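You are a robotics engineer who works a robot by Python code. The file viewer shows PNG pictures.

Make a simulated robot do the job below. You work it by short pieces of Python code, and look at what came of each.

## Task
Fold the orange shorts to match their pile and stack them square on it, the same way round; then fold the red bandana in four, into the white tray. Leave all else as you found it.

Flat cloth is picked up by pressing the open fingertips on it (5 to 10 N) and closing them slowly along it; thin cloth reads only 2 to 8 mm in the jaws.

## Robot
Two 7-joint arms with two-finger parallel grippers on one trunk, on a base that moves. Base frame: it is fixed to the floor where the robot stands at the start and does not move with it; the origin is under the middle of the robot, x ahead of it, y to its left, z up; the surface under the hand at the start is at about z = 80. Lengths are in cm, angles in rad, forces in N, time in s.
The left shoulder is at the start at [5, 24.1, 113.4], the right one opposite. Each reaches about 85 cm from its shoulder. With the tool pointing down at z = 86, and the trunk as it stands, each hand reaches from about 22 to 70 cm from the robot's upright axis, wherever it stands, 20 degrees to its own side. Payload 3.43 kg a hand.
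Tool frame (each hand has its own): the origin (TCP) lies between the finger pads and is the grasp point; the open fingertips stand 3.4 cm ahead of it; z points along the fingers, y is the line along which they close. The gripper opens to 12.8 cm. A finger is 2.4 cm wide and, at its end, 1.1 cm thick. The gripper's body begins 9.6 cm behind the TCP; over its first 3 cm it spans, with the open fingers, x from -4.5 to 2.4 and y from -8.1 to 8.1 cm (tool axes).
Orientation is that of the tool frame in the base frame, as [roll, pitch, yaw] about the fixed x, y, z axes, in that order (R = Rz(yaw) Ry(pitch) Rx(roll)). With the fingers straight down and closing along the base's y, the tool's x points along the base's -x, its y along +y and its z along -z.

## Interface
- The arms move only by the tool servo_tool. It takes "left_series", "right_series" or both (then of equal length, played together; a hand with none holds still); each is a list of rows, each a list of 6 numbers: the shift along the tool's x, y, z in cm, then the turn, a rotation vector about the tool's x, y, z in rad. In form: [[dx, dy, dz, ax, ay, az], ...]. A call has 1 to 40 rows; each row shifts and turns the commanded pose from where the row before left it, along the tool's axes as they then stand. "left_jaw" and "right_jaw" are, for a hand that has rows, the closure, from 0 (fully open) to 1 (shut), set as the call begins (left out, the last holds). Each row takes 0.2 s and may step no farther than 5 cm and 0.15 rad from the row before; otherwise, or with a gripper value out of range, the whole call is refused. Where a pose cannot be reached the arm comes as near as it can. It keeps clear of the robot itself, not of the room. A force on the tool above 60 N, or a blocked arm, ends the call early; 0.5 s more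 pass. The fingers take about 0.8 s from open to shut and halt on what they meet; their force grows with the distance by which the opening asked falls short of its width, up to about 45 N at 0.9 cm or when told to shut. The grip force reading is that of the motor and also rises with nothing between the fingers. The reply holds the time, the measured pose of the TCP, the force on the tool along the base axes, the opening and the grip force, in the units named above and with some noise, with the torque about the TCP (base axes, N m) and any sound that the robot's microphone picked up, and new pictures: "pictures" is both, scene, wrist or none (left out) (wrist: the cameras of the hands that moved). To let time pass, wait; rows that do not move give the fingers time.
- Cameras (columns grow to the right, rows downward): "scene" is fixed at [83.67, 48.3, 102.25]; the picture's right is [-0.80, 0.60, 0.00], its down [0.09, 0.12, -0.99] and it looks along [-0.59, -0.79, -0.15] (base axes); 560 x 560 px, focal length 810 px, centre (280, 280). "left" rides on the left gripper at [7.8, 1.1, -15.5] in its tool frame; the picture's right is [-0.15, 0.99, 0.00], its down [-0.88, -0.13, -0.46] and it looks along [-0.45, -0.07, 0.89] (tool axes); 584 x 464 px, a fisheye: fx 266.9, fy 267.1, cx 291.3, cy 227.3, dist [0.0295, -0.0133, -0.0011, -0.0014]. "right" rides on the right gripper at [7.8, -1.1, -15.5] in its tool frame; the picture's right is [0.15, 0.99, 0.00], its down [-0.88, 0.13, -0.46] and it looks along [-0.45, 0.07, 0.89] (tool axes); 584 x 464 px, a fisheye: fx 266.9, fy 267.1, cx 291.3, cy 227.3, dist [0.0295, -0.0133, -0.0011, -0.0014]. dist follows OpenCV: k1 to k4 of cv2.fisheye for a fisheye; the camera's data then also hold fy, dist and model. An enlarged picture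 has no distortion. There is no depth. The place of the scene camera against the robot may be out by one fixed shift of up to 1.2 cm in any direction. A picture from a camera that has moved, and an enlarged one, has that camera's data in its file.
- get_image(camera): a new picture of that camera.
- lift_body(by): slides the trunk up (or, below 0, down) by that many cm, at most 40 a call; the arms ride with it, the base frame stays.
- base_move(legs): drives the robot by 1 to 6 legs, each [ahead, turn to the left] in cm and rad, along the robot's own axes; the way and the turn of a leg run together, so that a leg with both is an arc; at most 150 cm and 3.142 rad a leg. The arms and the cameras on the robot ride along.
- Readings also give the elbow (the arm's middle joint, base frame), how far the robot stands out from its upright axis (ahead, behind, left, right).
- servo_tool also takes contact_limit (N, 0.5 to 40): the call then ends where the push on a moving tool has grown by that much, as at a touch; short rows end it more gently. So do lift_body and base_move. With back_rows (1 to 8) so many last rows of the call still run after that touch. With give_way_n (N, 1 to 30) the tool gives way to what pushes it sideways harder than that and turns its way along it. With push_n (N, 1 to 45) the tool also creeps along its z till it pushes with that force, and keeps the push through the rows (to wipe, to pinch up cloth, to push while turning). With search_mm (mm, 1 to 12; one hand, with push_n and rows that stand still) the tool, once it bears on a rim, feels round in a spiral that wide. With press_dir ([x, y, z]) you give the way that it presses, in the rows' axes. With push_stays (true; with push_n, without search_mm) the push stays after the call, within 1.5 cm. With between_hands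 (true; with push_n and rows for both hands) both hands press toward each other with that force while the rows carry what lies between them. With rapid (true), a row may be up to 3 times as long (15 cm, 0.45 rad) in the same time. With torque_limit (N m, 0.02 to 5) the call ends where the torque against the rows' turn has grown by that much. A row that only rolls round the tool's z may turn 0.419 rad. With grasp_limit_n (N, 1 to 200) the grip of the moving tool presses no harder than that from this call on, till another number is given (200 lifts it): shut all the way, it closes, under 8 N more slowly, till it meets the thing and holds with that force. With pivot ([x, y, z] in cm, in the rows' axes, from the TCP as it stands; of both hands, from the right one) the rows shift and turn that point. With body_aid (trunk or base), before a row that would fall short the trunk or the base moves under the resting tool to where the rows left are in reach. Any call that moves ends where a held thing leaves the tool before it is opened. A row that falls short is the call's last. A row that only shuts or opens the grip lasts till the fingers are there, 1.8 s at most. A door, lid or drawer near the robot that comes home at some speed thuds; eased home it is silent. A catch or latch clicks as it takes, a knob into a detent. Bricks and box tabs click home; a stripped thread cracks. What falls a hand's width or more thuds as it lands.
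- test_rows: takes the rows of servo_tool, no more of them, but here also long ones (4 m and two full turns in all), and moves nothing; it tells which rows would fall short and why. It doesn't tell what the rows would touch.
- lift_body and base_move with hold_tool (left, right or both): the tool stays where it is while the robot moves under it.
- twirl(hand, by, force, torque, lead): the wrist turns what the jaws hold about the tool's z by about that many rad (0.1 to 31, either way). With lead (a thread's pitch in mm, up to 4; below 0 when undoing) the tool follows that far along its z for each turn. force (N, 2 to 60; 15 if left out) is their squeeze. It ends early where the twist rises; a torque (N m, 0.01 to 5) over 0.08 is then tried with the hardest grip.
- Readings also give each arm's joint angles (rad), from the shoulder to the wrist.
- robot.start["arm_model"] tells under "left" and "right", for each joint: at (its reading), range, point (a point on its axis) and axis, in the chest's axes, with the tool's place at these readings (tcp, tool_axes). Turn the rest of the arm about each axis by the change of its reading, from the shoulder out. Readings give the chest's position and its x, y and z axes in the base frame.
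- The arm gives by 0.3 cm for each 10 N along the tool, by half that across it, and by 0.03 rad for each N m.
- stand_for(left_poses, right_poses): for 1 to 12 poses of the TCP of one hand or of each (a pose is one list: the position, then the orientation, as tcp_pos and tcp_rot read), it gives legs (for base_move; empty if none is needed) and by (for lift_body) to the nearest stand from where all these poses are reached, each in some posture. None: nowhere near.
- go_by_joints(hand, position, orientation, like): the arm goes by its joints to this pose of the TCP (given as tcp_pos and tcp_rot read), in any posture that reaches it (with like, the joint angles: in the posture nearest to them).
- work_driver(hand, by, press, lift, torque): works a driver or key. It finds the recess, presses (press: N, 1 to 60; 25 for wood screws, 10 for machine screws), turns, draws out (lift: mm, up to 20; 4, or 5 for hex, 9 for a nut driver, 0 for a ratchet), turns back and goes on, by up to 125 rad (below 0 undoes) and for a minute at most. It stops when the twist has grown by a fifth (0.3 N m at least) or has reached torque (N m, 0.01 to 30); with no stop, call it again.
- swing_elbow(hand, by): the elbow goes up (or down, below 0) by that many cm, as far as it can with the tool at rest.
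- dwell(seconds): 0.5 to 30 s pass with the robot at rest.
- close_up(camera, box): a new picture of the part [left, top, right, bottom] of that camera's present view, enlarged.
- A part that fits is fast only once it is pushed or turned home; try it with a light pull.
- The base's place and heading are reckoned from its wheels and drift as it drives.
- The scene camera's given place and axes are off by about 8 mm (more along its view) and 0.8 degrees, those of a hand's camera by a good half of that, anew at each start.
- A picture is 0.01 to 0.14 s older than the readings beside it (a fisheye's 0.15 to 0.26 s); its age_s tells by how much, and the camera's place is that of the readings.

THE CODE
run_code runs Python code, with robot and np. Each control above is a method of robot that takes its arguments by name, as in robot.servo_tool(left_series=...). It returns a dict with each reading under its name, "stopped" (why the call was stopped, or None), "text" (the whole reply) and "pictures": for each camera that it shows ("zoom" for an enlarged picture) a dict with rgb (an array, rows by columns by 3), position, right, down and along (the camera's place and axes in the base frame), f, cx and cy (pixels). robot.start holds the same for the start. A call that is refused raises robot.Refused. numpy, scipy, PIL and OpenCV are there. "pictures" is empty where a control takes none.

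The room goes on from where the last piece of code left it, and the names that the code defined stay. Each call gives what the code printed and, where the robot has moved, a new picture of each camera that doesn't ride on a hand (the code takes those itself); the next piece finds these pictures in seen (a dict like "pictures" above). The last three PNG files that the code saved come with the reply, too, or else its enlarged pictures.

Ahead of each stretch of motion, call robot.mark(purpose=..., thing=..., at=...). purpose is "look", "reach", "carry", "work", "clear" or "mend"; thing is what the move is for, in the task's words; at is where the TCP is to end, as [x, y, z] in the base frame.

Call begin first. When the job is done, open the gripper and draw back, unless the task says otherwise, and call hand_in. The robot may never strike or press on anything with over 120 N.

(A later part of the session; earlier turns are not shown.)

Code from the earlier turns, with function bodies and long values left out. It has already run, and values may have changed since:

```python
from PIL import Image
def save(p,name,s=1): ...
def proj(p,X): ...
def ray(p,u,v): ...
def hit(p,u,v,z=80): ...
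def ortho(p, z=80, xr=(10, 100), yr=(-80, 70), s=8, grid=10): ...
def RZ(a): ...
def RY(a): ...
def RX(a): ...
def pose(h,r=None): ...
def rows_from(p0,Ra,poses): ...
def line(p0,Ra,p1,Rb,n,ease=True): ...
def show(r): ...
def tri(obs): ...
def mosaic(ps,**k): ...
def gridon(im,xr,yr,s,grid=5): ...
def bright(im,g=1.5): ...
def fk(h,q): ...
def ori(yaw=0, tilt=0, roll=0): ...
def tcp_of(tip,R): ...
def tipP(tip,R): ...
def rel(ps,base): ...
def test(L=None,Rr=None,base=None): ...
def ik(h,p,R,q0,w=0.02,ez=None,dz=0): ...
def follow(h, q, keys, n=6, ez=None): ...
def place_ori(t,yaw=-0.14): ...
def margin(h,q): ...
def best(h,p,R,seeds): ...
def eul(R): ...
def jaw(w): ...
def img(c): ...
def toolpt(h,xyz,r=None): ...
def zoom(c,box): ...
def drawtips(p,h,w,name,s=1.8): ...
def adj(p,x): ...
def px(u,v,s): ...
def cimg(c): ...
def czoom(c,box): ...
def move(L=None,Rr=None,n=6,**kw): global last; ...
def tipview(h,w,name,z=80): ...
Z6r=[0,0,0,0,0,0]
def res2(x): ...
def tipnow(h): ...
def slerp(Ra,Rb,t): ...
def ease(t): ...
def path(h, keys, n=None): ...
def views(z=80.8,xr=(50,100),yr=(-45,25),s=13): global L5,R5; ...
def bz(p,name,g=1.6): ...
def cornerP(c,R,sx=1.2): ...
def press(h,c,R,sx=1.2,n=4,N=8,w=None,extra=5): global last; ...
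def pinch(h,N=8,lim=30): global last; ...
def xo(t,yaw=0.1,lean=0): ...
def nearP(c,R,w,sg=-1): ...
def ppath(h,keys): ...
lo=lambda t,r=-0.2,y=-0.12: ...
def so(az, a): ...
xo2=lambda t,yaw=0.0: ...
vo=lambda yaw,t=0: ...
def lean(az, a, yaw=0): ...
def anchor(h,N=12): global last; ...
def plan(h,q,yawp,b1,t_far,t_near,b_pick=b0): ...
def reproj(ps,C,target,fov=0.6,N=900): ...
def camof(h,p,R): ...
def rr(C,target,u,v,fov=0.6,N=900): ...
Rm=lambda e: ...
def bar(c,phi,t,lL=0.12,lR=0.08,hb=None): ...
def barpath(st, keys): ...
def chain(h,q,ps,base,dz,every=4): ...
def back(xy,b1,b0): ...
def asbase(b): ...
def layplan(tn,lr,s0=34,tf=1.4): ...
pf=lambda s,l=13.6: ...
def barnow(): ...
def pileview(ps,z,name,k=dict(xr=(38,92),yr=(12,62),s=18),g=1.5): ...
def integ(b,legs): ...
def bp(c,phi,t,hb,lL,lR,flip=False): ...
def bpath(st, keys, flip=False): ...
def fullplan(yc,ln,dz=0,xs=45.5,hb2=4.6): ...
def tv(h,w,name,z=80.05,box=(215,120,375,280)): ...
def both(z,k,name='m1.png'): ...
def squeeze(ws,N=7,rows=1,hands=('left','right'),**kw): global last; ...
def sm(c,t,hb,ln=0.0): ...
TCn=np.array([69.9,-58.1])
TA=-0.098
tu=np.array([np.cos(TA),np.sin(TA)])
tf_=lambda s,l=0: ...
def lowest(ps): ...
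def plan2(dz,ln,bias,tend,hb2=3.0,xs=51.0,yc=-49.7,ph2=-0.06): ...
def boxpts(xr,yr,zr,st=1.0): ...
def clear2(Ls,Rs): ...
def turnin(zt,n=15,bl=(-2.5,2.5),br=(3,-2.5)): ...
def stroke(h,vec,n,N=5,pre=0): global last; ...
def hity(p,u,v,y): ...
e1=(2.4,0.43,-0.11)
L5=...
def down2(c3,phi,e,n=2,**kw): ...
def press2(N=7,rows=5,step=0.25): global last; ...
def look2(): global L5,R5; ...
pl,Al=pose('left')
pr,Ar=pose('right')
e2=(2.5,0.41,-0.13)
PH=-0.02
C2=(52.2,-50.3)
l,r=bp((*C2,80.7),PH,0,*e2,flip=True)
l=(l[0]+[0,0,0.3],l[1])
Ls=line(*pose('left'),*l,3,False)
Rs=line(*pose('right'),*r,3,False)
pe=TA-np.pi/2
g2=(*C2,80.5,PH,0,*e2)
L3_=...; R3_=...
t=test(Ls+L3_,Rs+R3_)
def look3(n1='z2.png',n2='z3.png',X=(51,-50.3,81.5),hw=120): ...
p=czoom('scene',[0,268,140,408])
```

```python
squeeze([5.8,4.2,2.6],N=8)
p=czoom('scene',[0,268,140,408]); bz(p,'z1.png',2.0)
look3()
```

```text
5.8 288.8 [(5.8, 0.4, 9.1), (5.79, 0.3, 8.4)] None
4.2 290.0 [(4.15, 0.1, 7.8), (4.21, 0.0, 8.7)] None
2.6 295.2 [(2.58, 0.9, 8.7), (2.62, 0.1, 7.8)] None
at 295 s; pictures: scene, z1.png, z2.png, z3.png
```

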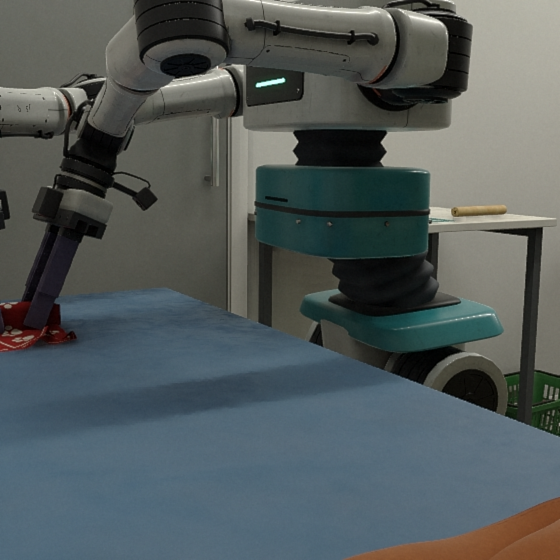

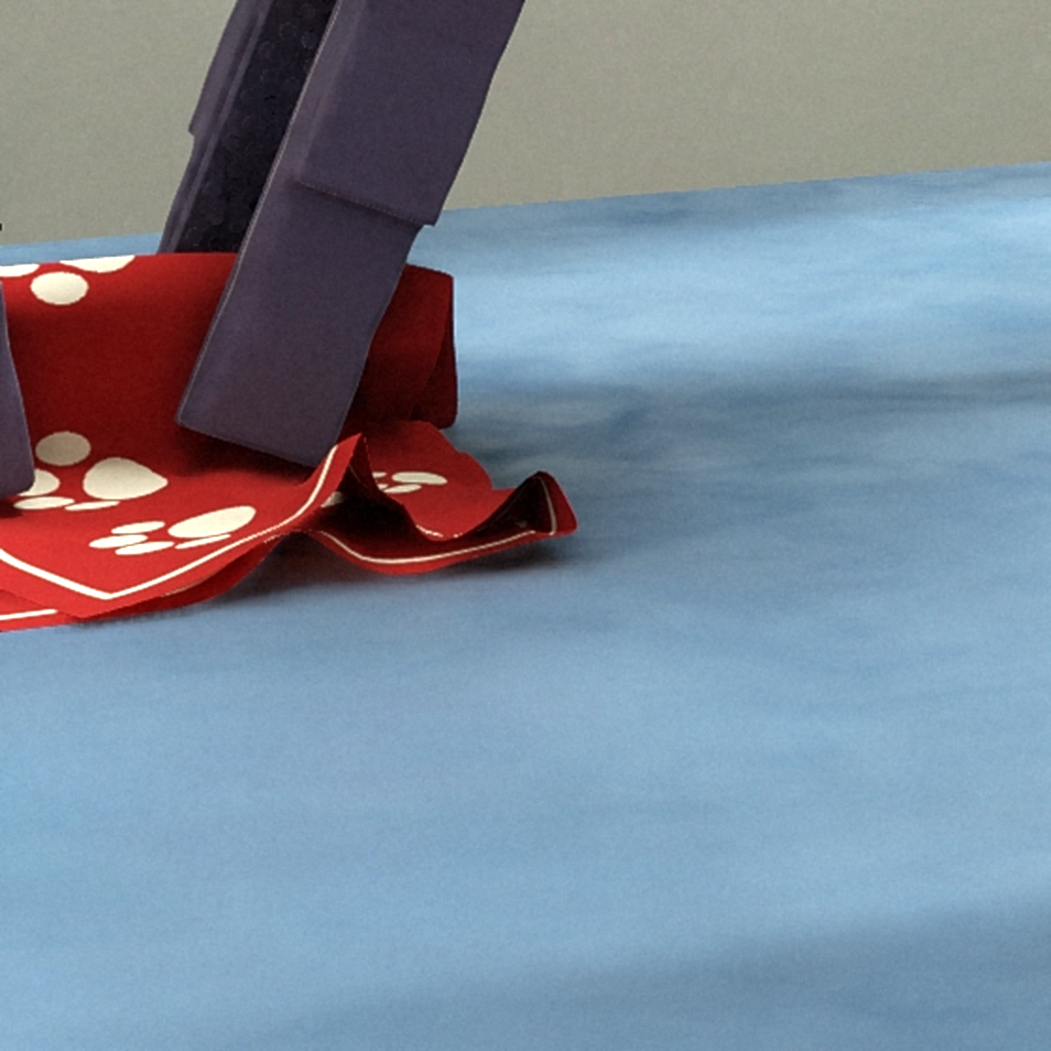

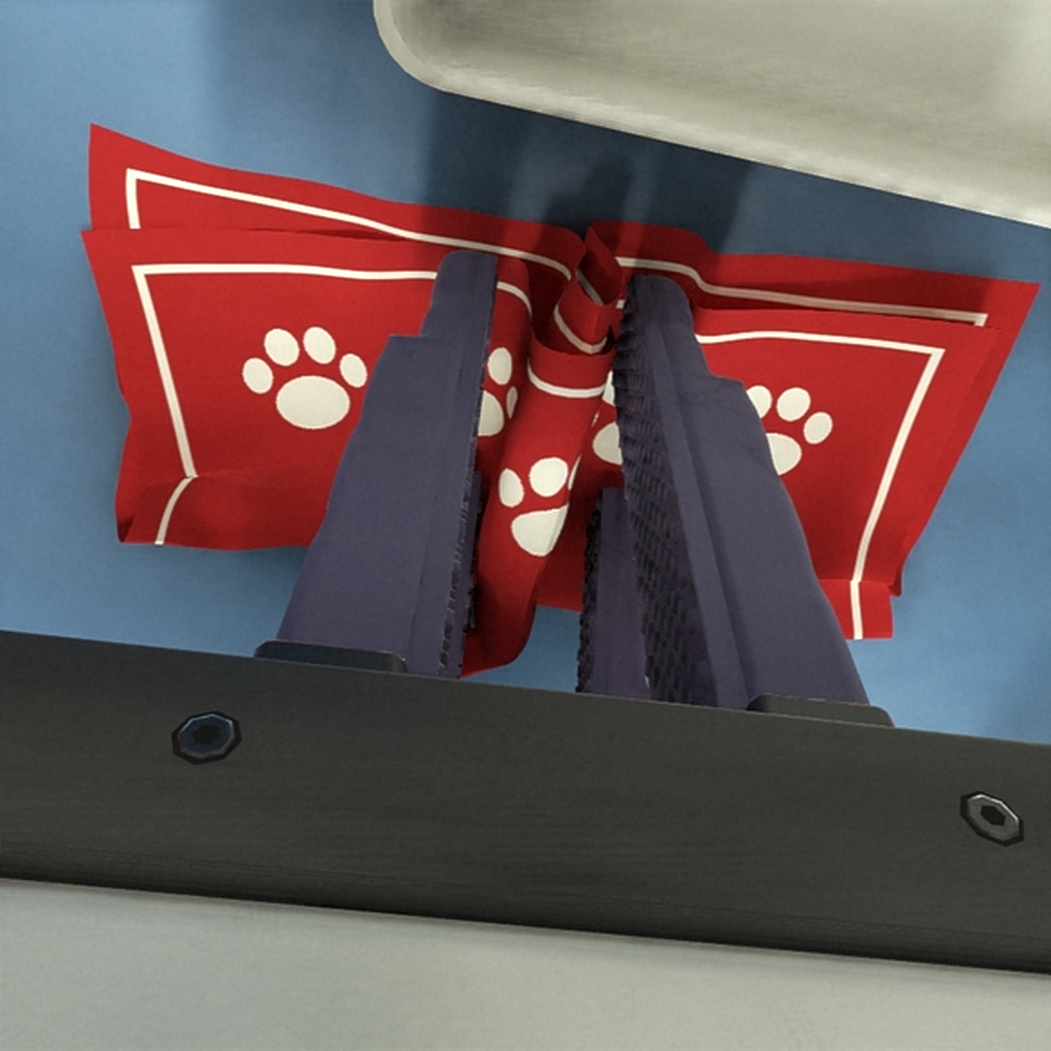

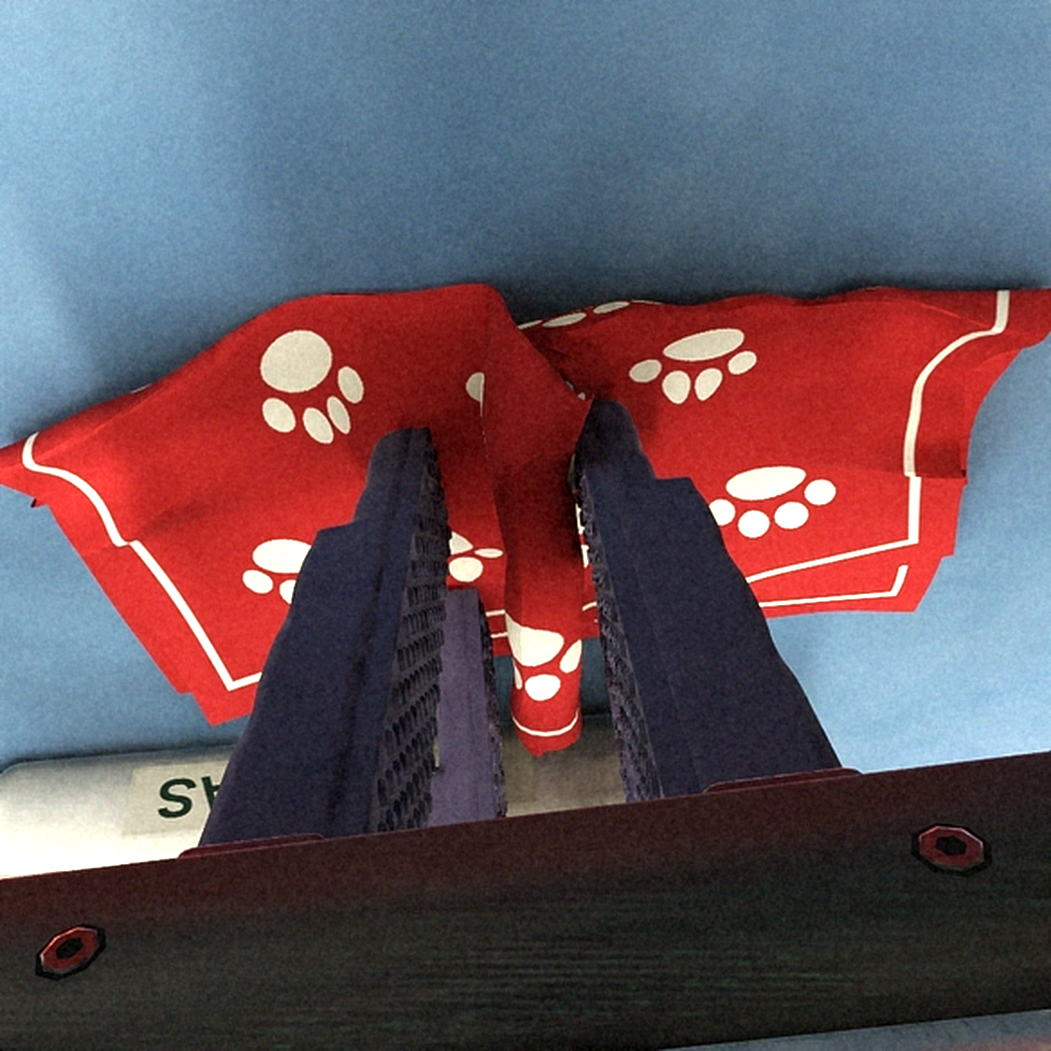

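```python
up=lambda h,dz:(pose(h)[0]+np.array([0,0,dz]),pose(h)[1])
move([up('left',0.35)],[up('right',0.5)])
last=robot.servo_tool(left_series=[Z6r]*2,right_series=[Z6r]*2,left_jaw=1.0,right_jaw=1.0,grasp_limit_n=30); show(last)
print(tipnow('left'),tipnow('right'))
p=czoom('scene',[0,268,140,408]); bz(p,'z1.png',2.0)
look3()
```

```text
t 295.9 stopped None
left [48.64, -50.34, 83.67] [-3.142, 0.412, 3.126] F [-0.1, 1.0, 3.0] w 2.56 g 0.1 el [43.8, -21.9, 114.5]
right [55.1, -50.45, 83.65] [-3.14, 0.134, -0.026] F [1.6, 1.9, 0.8] w 2.62 g 0.1 el [32.6, -66.2, 108.3]
chest [2.54, -41.22, 113.46] base [2.6, -41.41, -0.228]
t 297.6 stopped None
left [48.59, -50.26, 83.67] [-3.135, 0.41, 3.131] F [0.1, 2.0, 3.9] w 0.24 g 27.2 el [43.8, -21.7, 114.5]
right [55.09, -50.37, 83.7] [-3.14, 0.133, -0.026] F [1.2, 0.8, 4.0] w 0.23 g 27.3 el [32.6, -66.2, 108.3]
chest [2.53, -41.21, 113.48] base [2.6, -41.41, -0.228]
[ 49.9449288  -50.29676895  80.55185697] [ 54.63942571 -50.35286558  80.33003127]
at 298 s; pictures: scene, z1.png, z2.png, z3.png
```

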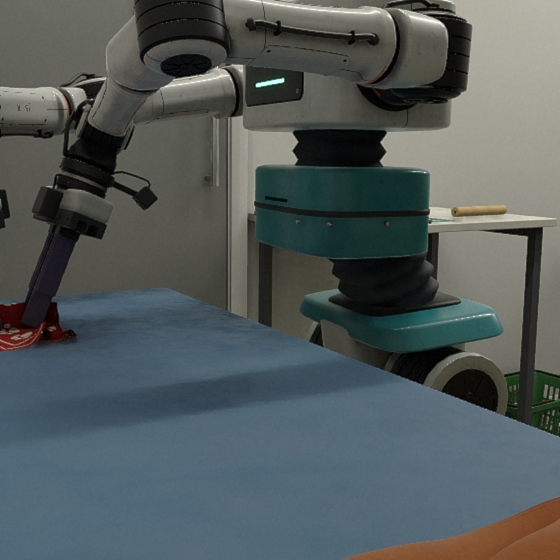

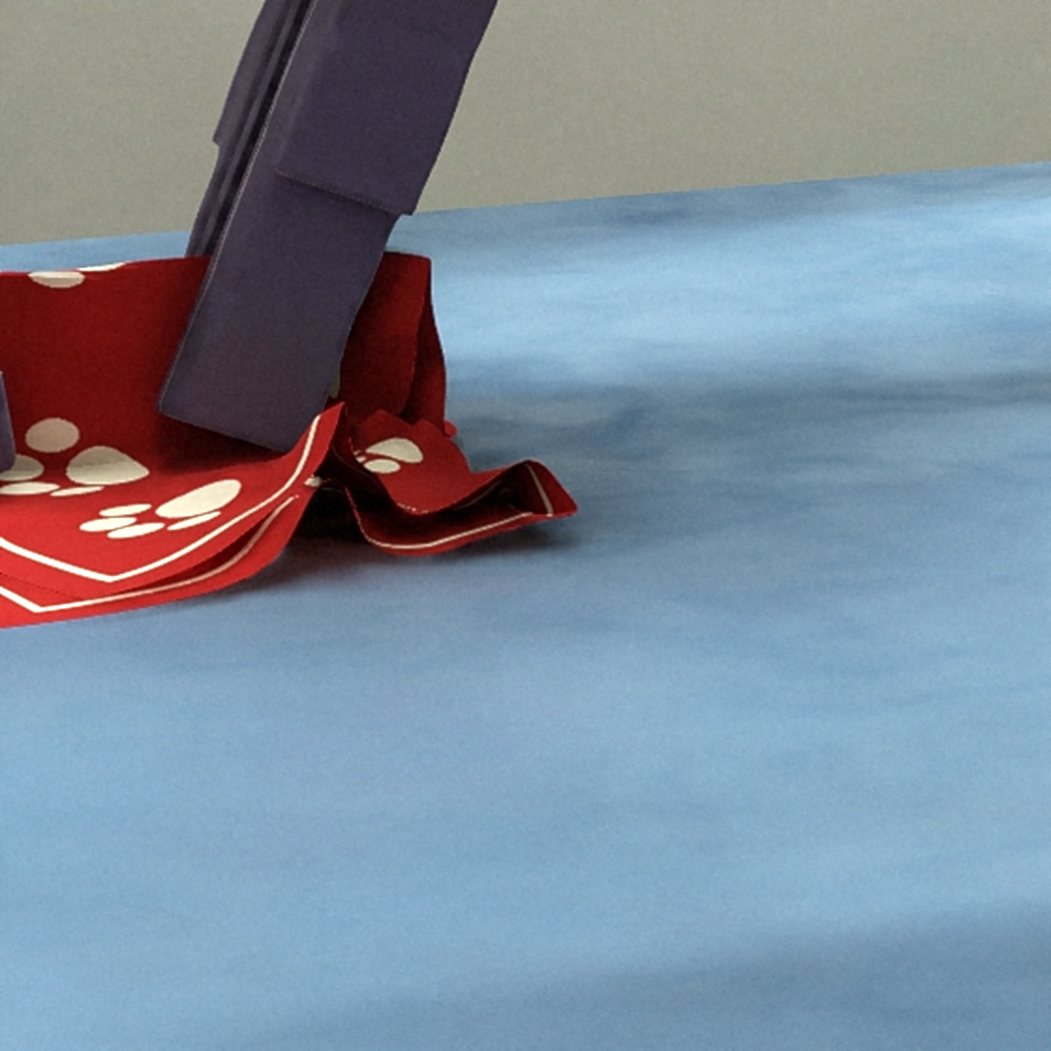

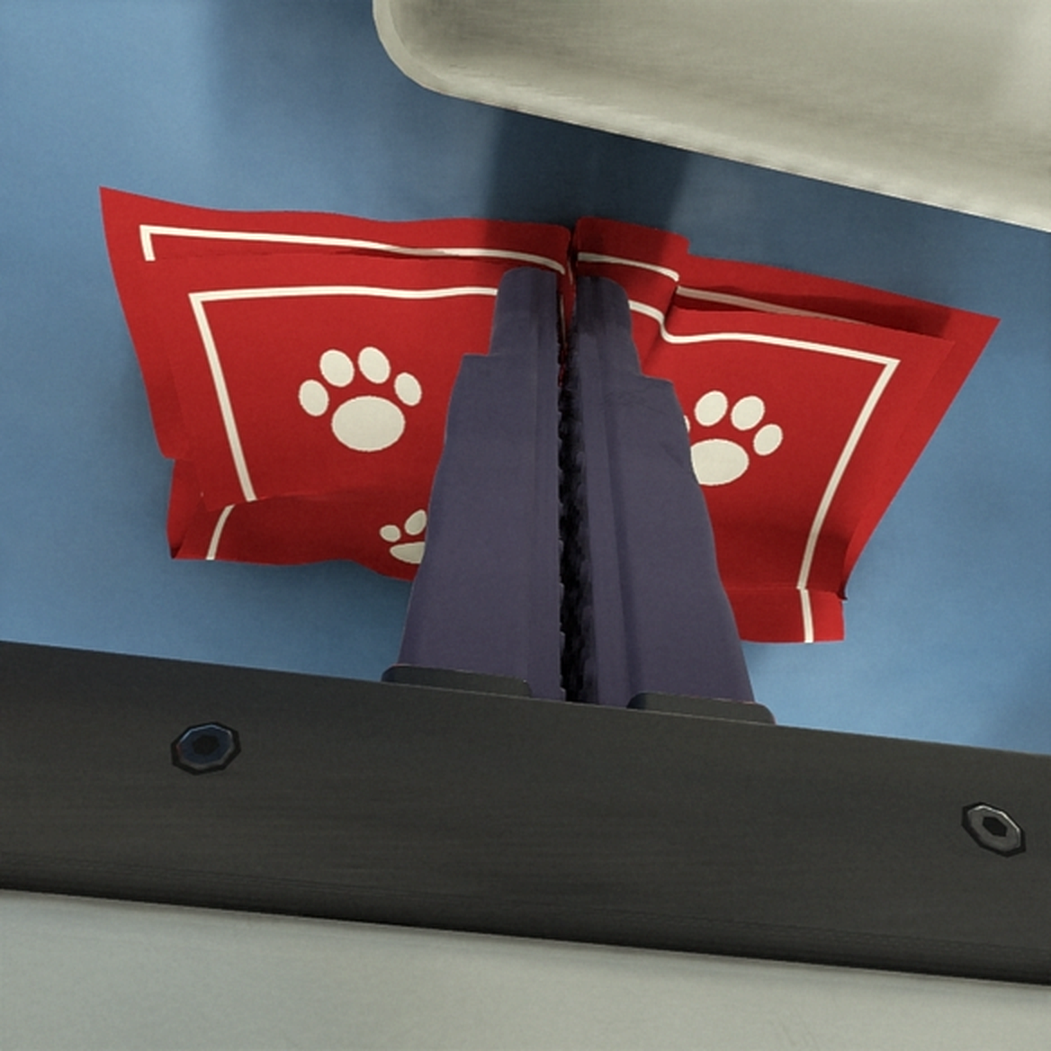

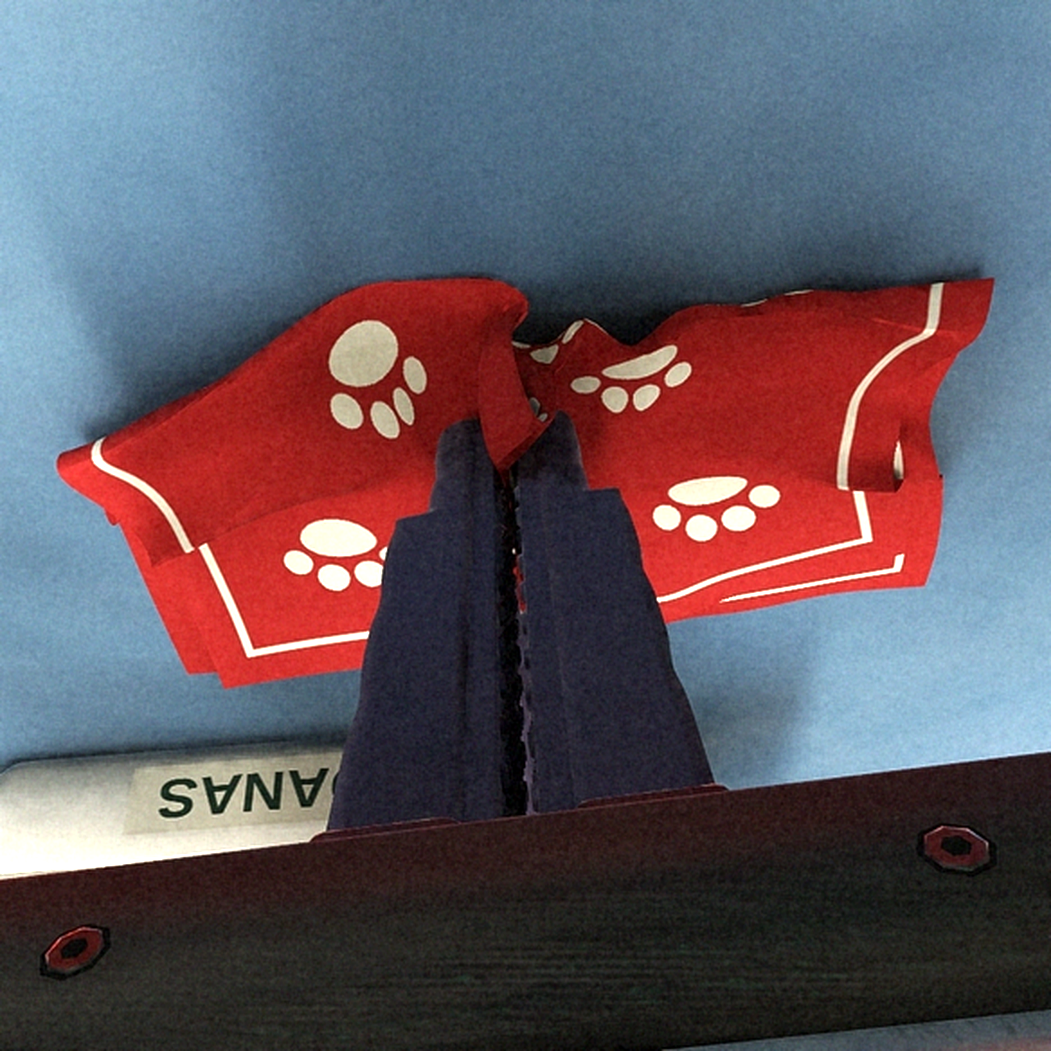

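```python
robot.mark(purpose='work',thing='red bandana: lift it by the second fold',at=[52.2,-50.3,96.8])
Ls=line(*pose('left'),*up('left',13.2),7);Rs=line(*pose('right'),*up('right',13.2),7)
t=test(Ls,Rs);print(t[:200])
if t.startswith('every'):
    move(Ls,Rs)
    print(tipnow('left'),tipnow('right'))
    p=czoom('scene',[0,175,170,345]); bz(p,'z1.png',2.2)
    look3(X=(52,-50.3,89),hw=110)
```

```text
every row is in reach
t 299.5 stopped None
left [48.64, -50.28, 96.75] [-3.133, 0.408, 3.133] F [-0.1, 0.1, 0.0] w 0.24 g 27.7 el [43.0, -20.3, 121.2]
right [55.13, -50.42, 96.85] [-3.14, 0.134, -0.026] F [-1.2, -0.1, 0.2] w 0.23 g 27.3 el [33.0, -66.1, 115.2]
chest [2.57, -41.23, 113.54] base [2.6, -41.41, -0.228]
[ 49.98868196 -50.32080478  93.62920011] [ 54.67605711 -50.40277797  93.48048382]
at 300 s; pictures: scene, z1.png, z2.png, z3.png
```

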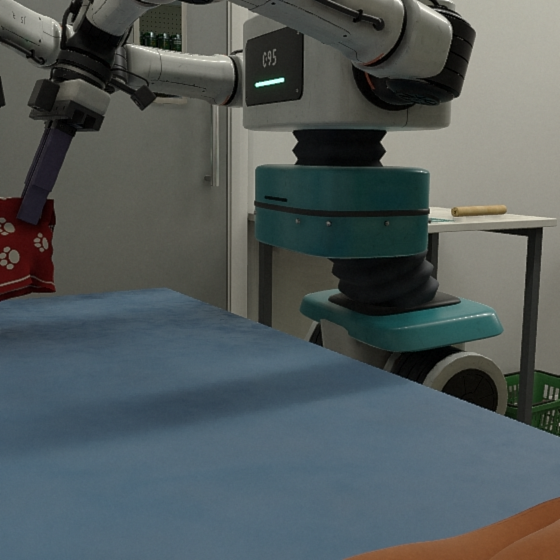

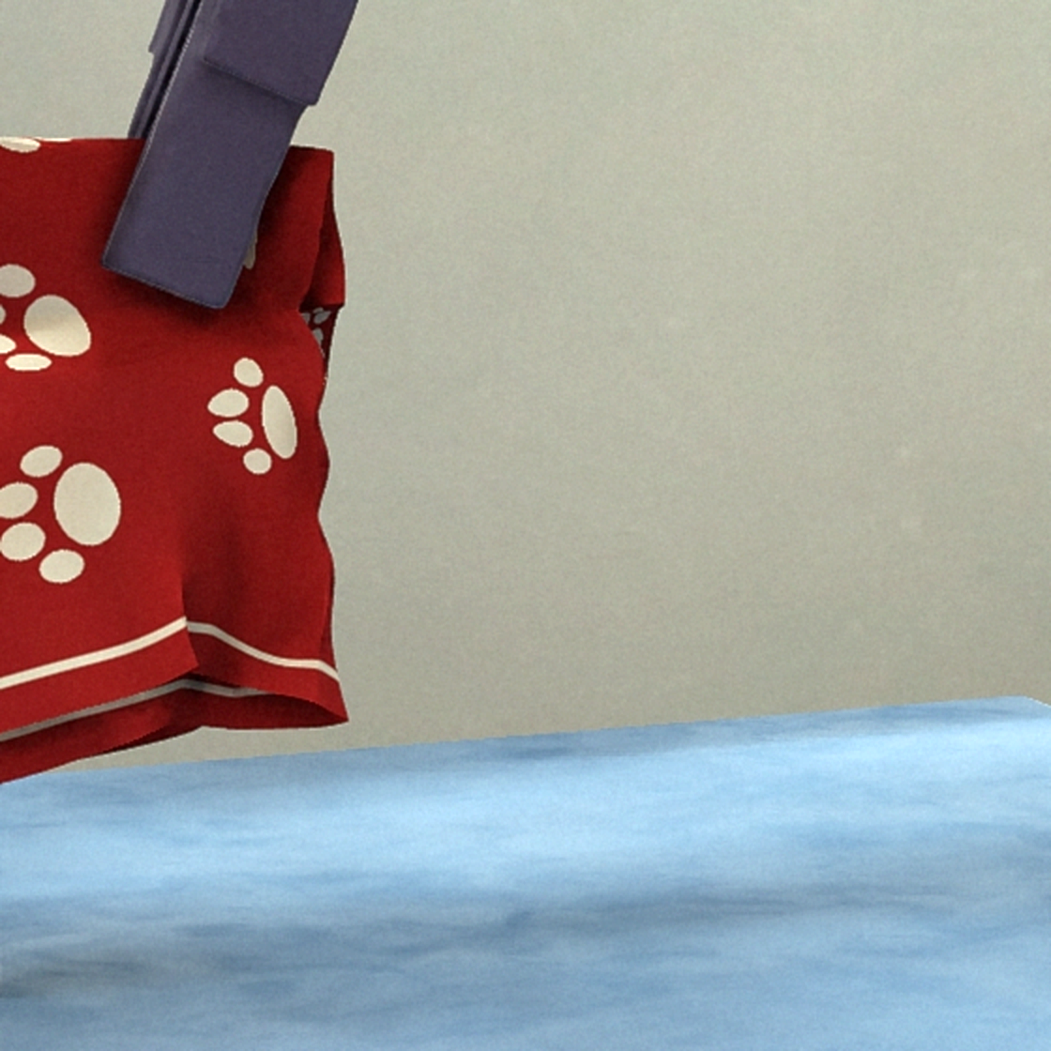

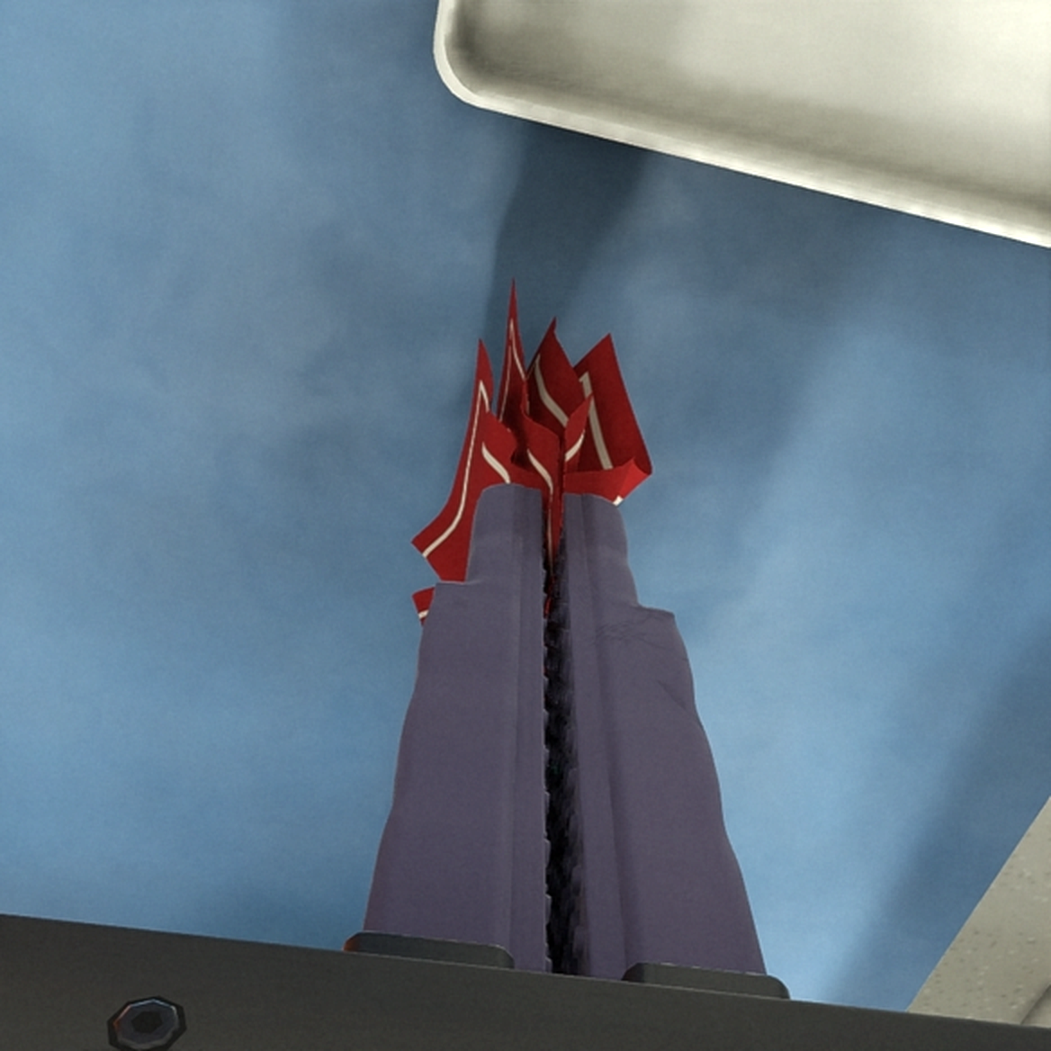

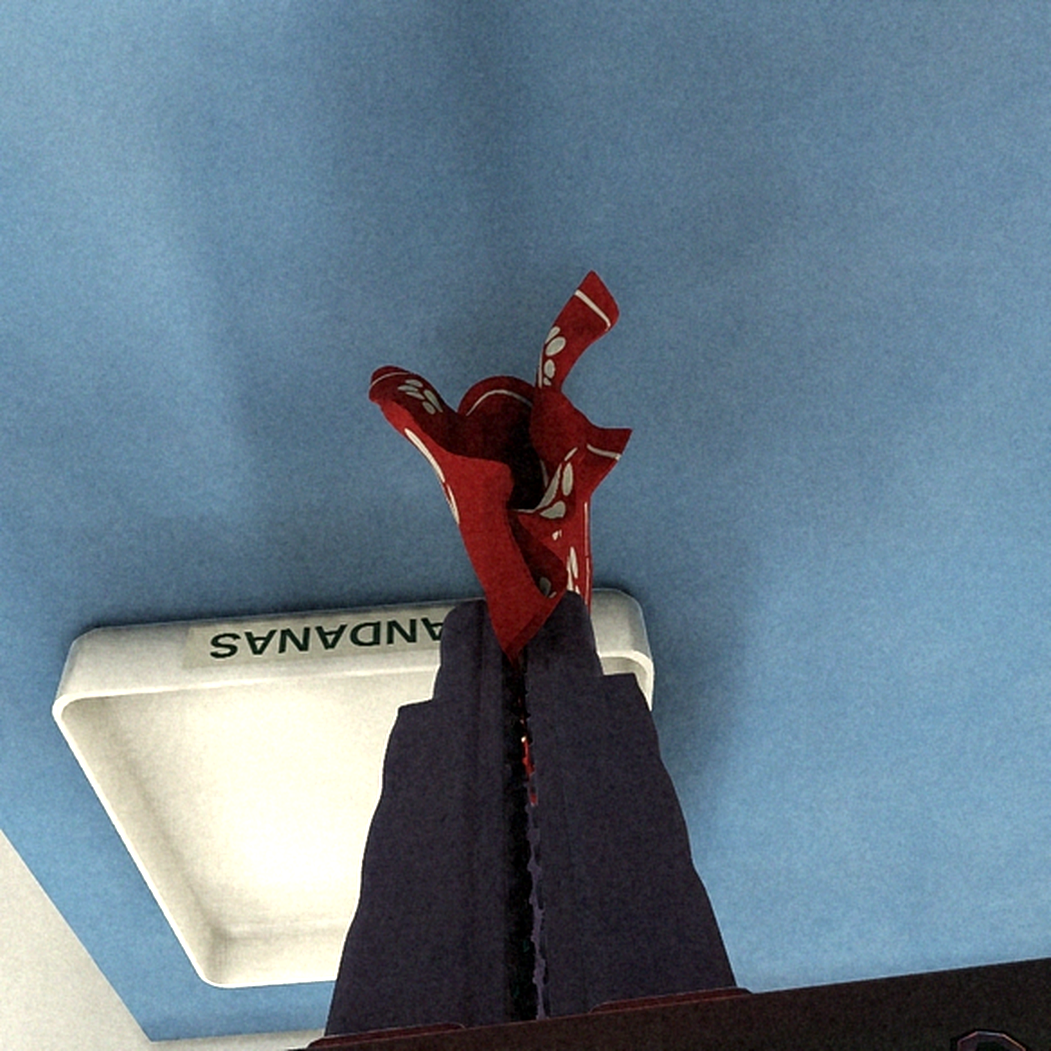

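```python
Zs6=czoom('scene',[0,190,110,300]); bz(Zs6,'z1.png',2.6)
P=cimg('right'); c2=proj(P,[56,-50.3,89.5]); Zr6=czoom('right',[int(c2[0]-42),int(c2[1]-42),int(c2[0]+42),int(c2[1]+42)]); bz(Zr6,'z2.png',2.0)
P=cimg('left'); c2=proj(P,[47.5,-50.3,89.5]); Zl6=czoom('left',[int(c2[0]-48),int(c2[1]-48),int(c2[0]+48),int(c2[1]+48)]); bz(Zl6,'z3.png',2.6)
```

```text
at 300 s; pictures: z1.png, z2.png, z3.png
```

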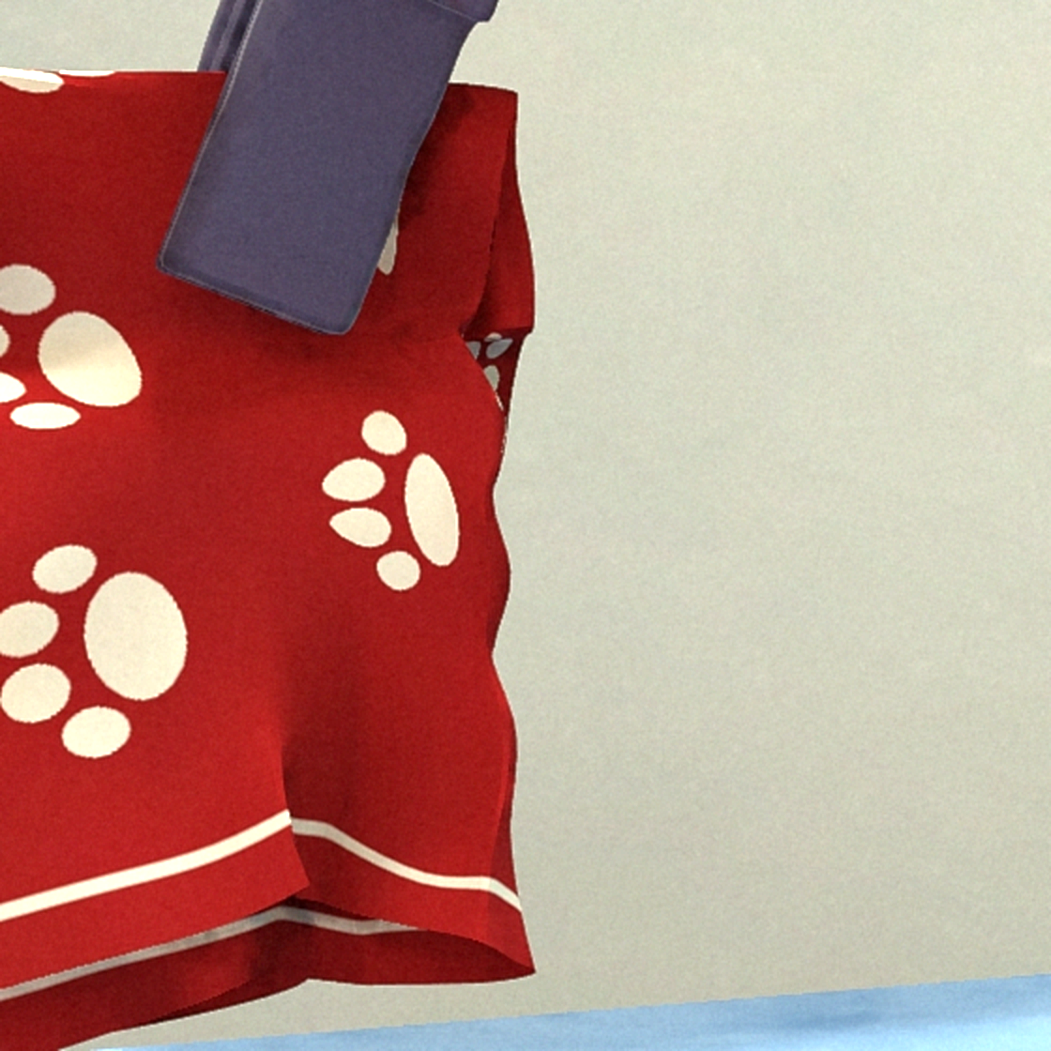

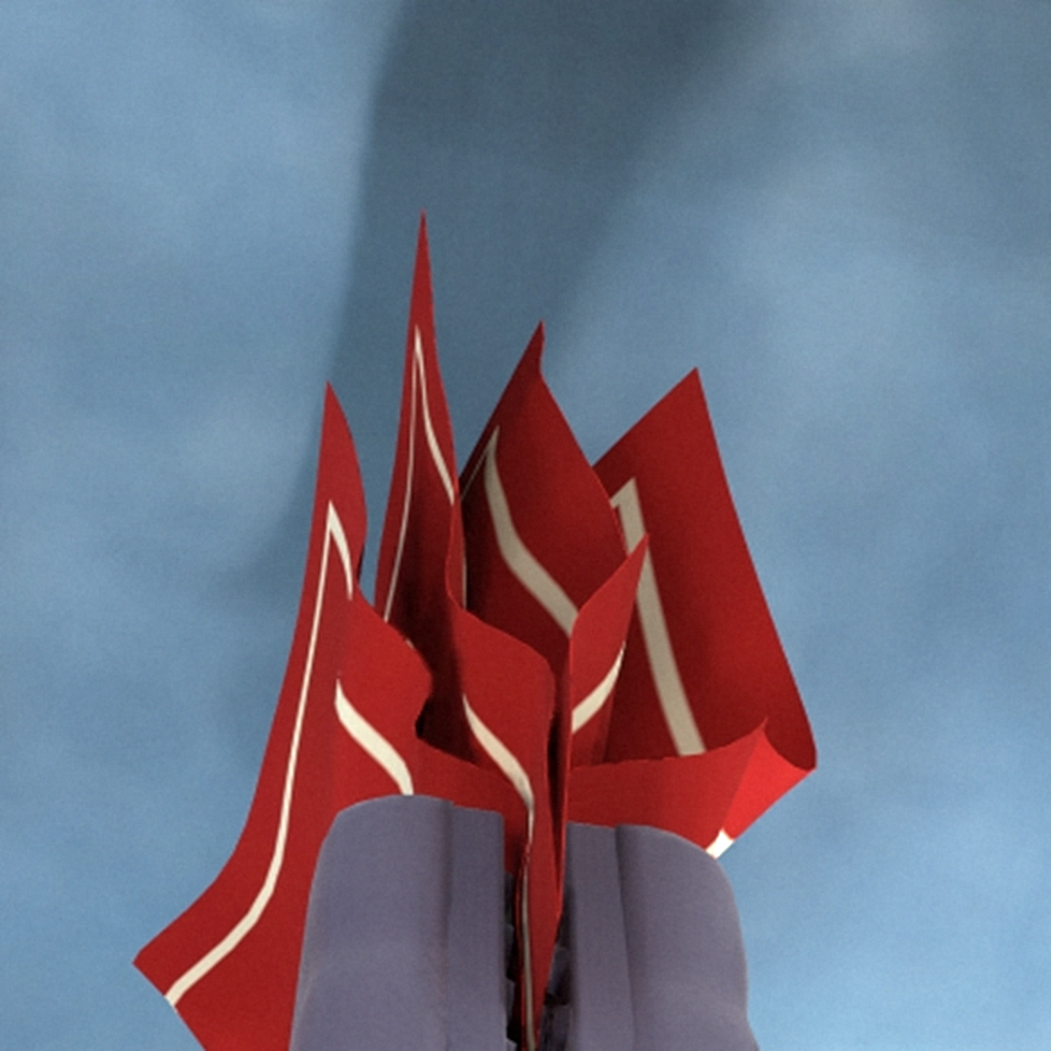

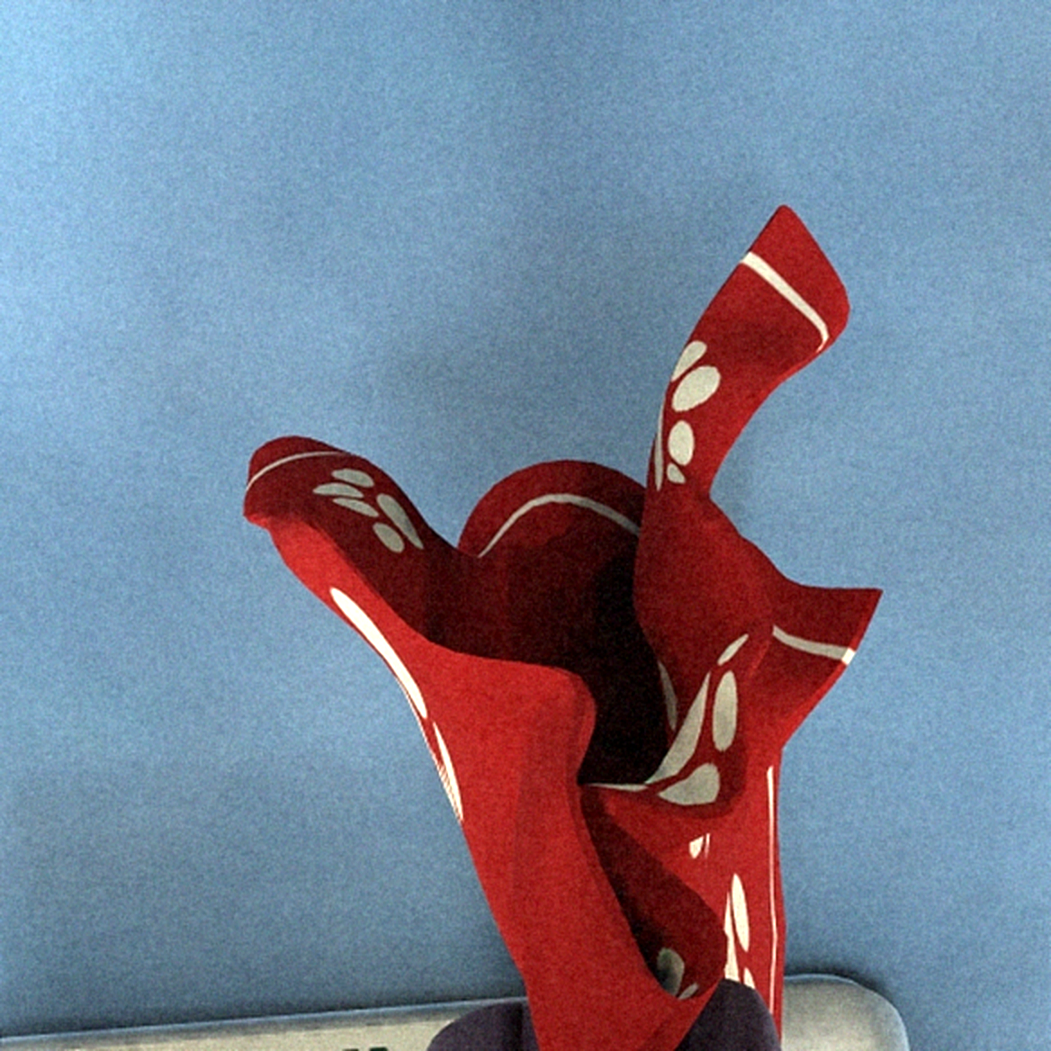

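```python
last=robot.dwell(seconds=5); show(last)
Zs7=czoom('scene',[0,190,110,300])
a=np.array(Image.fromarray(Zs6['rgb']).resize((1051,1051),Image.LANCZOS)).astype(float); b=np.array(Image.fromarray(Zs7['rgb']).resize((1051,1051),Image.LANCZOS)).astype(float)
Image.fromarray(np.clip(np.stack([a[...,1],b[...,1],b[...,1]],-1)*2.2,0,255).astype(np.uint8)).save('z1.png')
for q in [(0,70),(515,92),(530,970),(0,1050),(90,358),(137,636)]: print(q,hity(Zs6,q[0]*560/1051,q[1]*560/1051,-49.8).round(2))
```

```text
t 305.2 stopped None
left [48.62, -50.29, 96.73] [-3.133, 0.41, 3.131] F [0.3, 0.2, 0.2] w 0.24 g 27.3 el [43.0, -20.3, 121.2]
right [55.12, -50.43, 96.86] [-3.14, 0.134, -0.026] F [-1.0, -0.3, -0.2] w 0.23 g 27.0 el [33.0, -66.1, 115.2]
chest [2.56, -41.22, 113.54] base [2.6, -41.41, -0.228]
(0, 70) [ 52.68 -49.8   96.85]
(515, 92) [ 46.   -49.8   96.35]
(530, 970) [ 46.29 -49.8   84.74]
(0, 1050) [ 53.32 -49.8   84.43]
(90, 358) [ 51.73 -49.8   93.18]
(137, 636) [ 51.31 -49.8   89.59]
at 305 s; pictures: scene, z1.png
```

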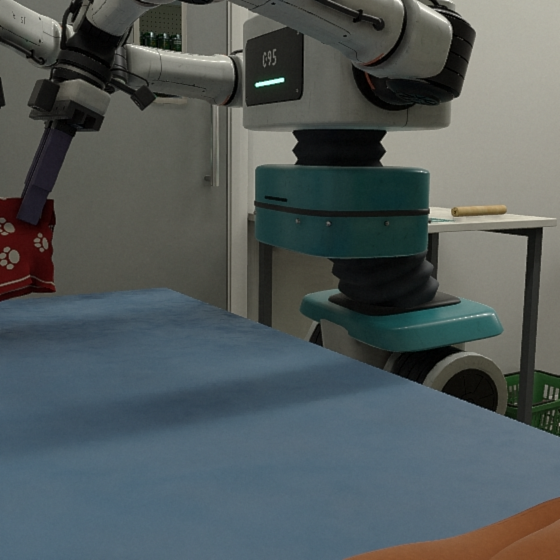

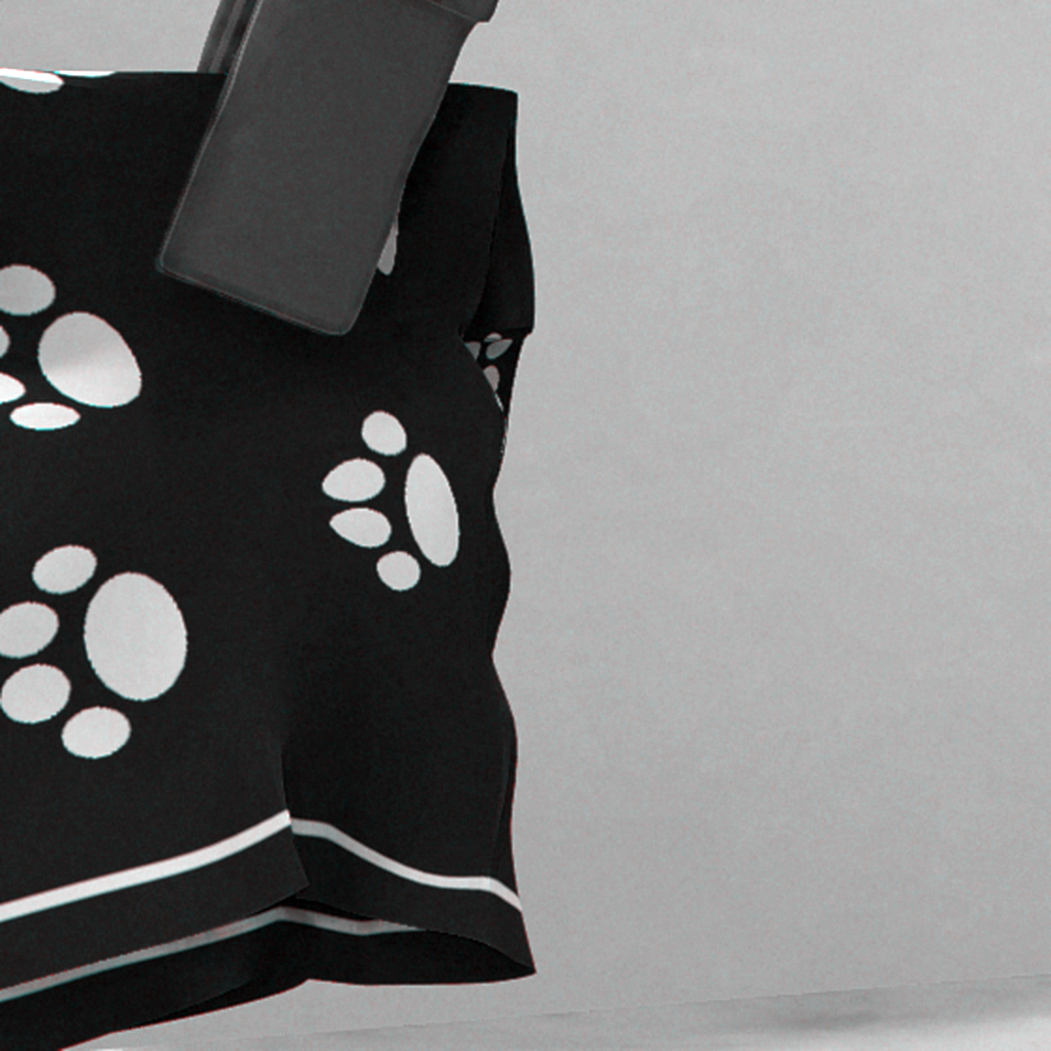

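```python
c0,ph0=barnow(); print(c0,ph0)
PL0,PR0=pose('left'),pose('right')
def rigid(c,phi,t):
    Q=RZ(phi)@RX(t)@RZ(-ph0); c=np.array(c,float)
    return [(c+Q@(p-c0),Q@A) for p,A in (PL0,PR0)]
def rpath(st,keys):
    L=[];Rr=[];a=np.array(st,float)
    for b,m in keys:
        b=np.array(b,float)
        for i in range(1,m+1):
            s=a+(b-a)*i/m; l,r=rigid(s[:3],s[3],s[4]); L.append(l);Rr.append(r)
        a=b
    return L,Rr
BODY=np.vstack([boxpts((-4.5,2.4),(-8.1,8.1),(-12.6,-9.6),0.5),boxpts((-5,4),(-8.1,8.1),(-17,-12.6)),boxpts((-5,5),(-5,5),(-28,-17))])
def trayclear(ps,PTS=None):
    PTS=BODY if PTS is None else PTS; out=[]
    tv_=np.array([-tu[1],tu[0]])
    for p,A in ps:
        W=p+PTS@A.T; s=(W[:,:2]-TCn)@tu; l=(W[:,:2]-TCn)@tv_; m=np.maximum(abs(s),abs(l))
        dr=np.hypot(np.maximum(0,abs(m-9.8)-0.6),np.maximum(0,W[:,2]-82.5))
        out.append(round(float(min(dr.min(),(W[:,2]-80.3).min())),1))
    return out
st0=(*c0,ph0,0)
k1=[((58,-52.3,95,-0.55,0.3),5),((68,-56,95.5,-1.15,0.68),6),((*tf_(11.5,-0.8),93,pe,1.05),6)]
k2=[((*tf_(11.5,-0.8),90.3,pe,1.05),2),((*tf_(6,-0.8),89.3,pe,1.03),3),((*tf_(2,-0.8),86.5,pe,0.98),3),((*tf_(-1,-0.8),83.6,pe,0.93),3),((*tf_(-3,-0.8),82.2,pe,0.9),2)]
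Ls,Rs=rpath(st0,k1+k2)
print(test(Ls,Rs)[:500]); print(trayclear(Ls)[-13:],trayclear(Rs)[-13:])
for h,P in (('left',Ls),('right',Rs)):
    r=np.array(rows_from(*pose(h),P)); print(np.linalg.norm(r[:,:3],axis=1).max(),np.linalg.norm(r[:,3:],axis=1).max())
```

```text
[ 52.32044665 -50.37317306  93.55119407] -0.016883088696139782
every row is in reach
[7.7, 6.4, 6.1, 5.9, 5.6, 4.9, 4.2, 3.7, 3.6, 3.9, 3.5, 3.0, 2.5] [8.5, 7.2, 7.0, 6.8, 6.2, 5.6, 5.0, 4.9, 4.9, 4.9, 4.2, 3.8, 3.3]
2.5483703064574637 0.12233206542071755
2.0091722472497464 0.12233206542071756
at 305 s; pictures: scene
```

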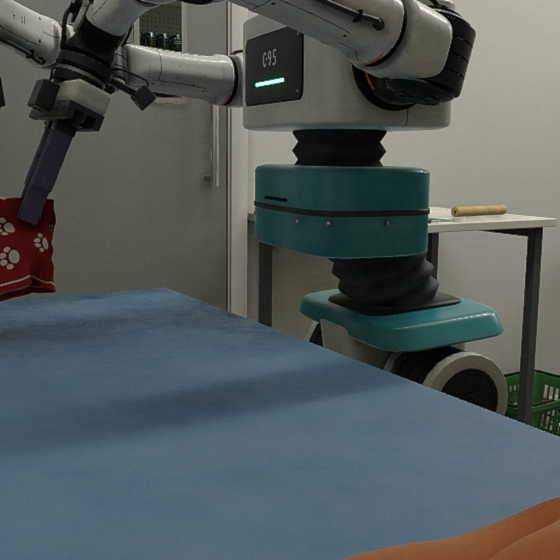

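```python
robot.mark(purpose='carry',thing='red bandana',at=[*tf_(-5.7,-0.8).round(1).tolist(),84.3])
Ls,Rs=rpath(st0,k1)
move(Ls,Rs)
print(barnow()); print([l for l in last['text'].split('\n') if 'reach' in l])
def raw2(name='z1.png'):
    a=cimg('left');b=cimg('right')
    im=Image.new('RGB',(584*3,int(464*1.5)))
    im.paste(bright(Image.fromarray(a['rgb']).resize((876,696),Image.LANCZOS),1.5),(0,0));im.paste(bright(Image.fromarray(b['rgb']).resize((876,696),Image.LANCZOS),1.25),(876,0));im.save(name); return a,b
La,Ra_=raw2()
look3(X=(*tf_(11,-0.5),87),hw=130)
```

```text
t 309.0 stopped None
left [78.86, -56.21, 94.53] [2.066, 0.203, 1.108] F [0.2, 1.1, 0.9] w 0.23 g 27.4 el [43.7, -22.5, 115.0]
right [78.12, -62.45, 94.62] [-2.086, 0.075, -1.555] F [-1.0, -1.1, 1.5] w 0.23 g 27.3 el [30.1, -75.8, 104.91]
chest [2.56, -41.22, 113.42] base [2.6, -41.41, -0.228]
(array([ 81.23387426, -60.05741241,  92.94847408]), np.float64(-1.6416448791144387))
[]
at 310 s; pictures: scene, z1.png, z2.png, z3.png
```

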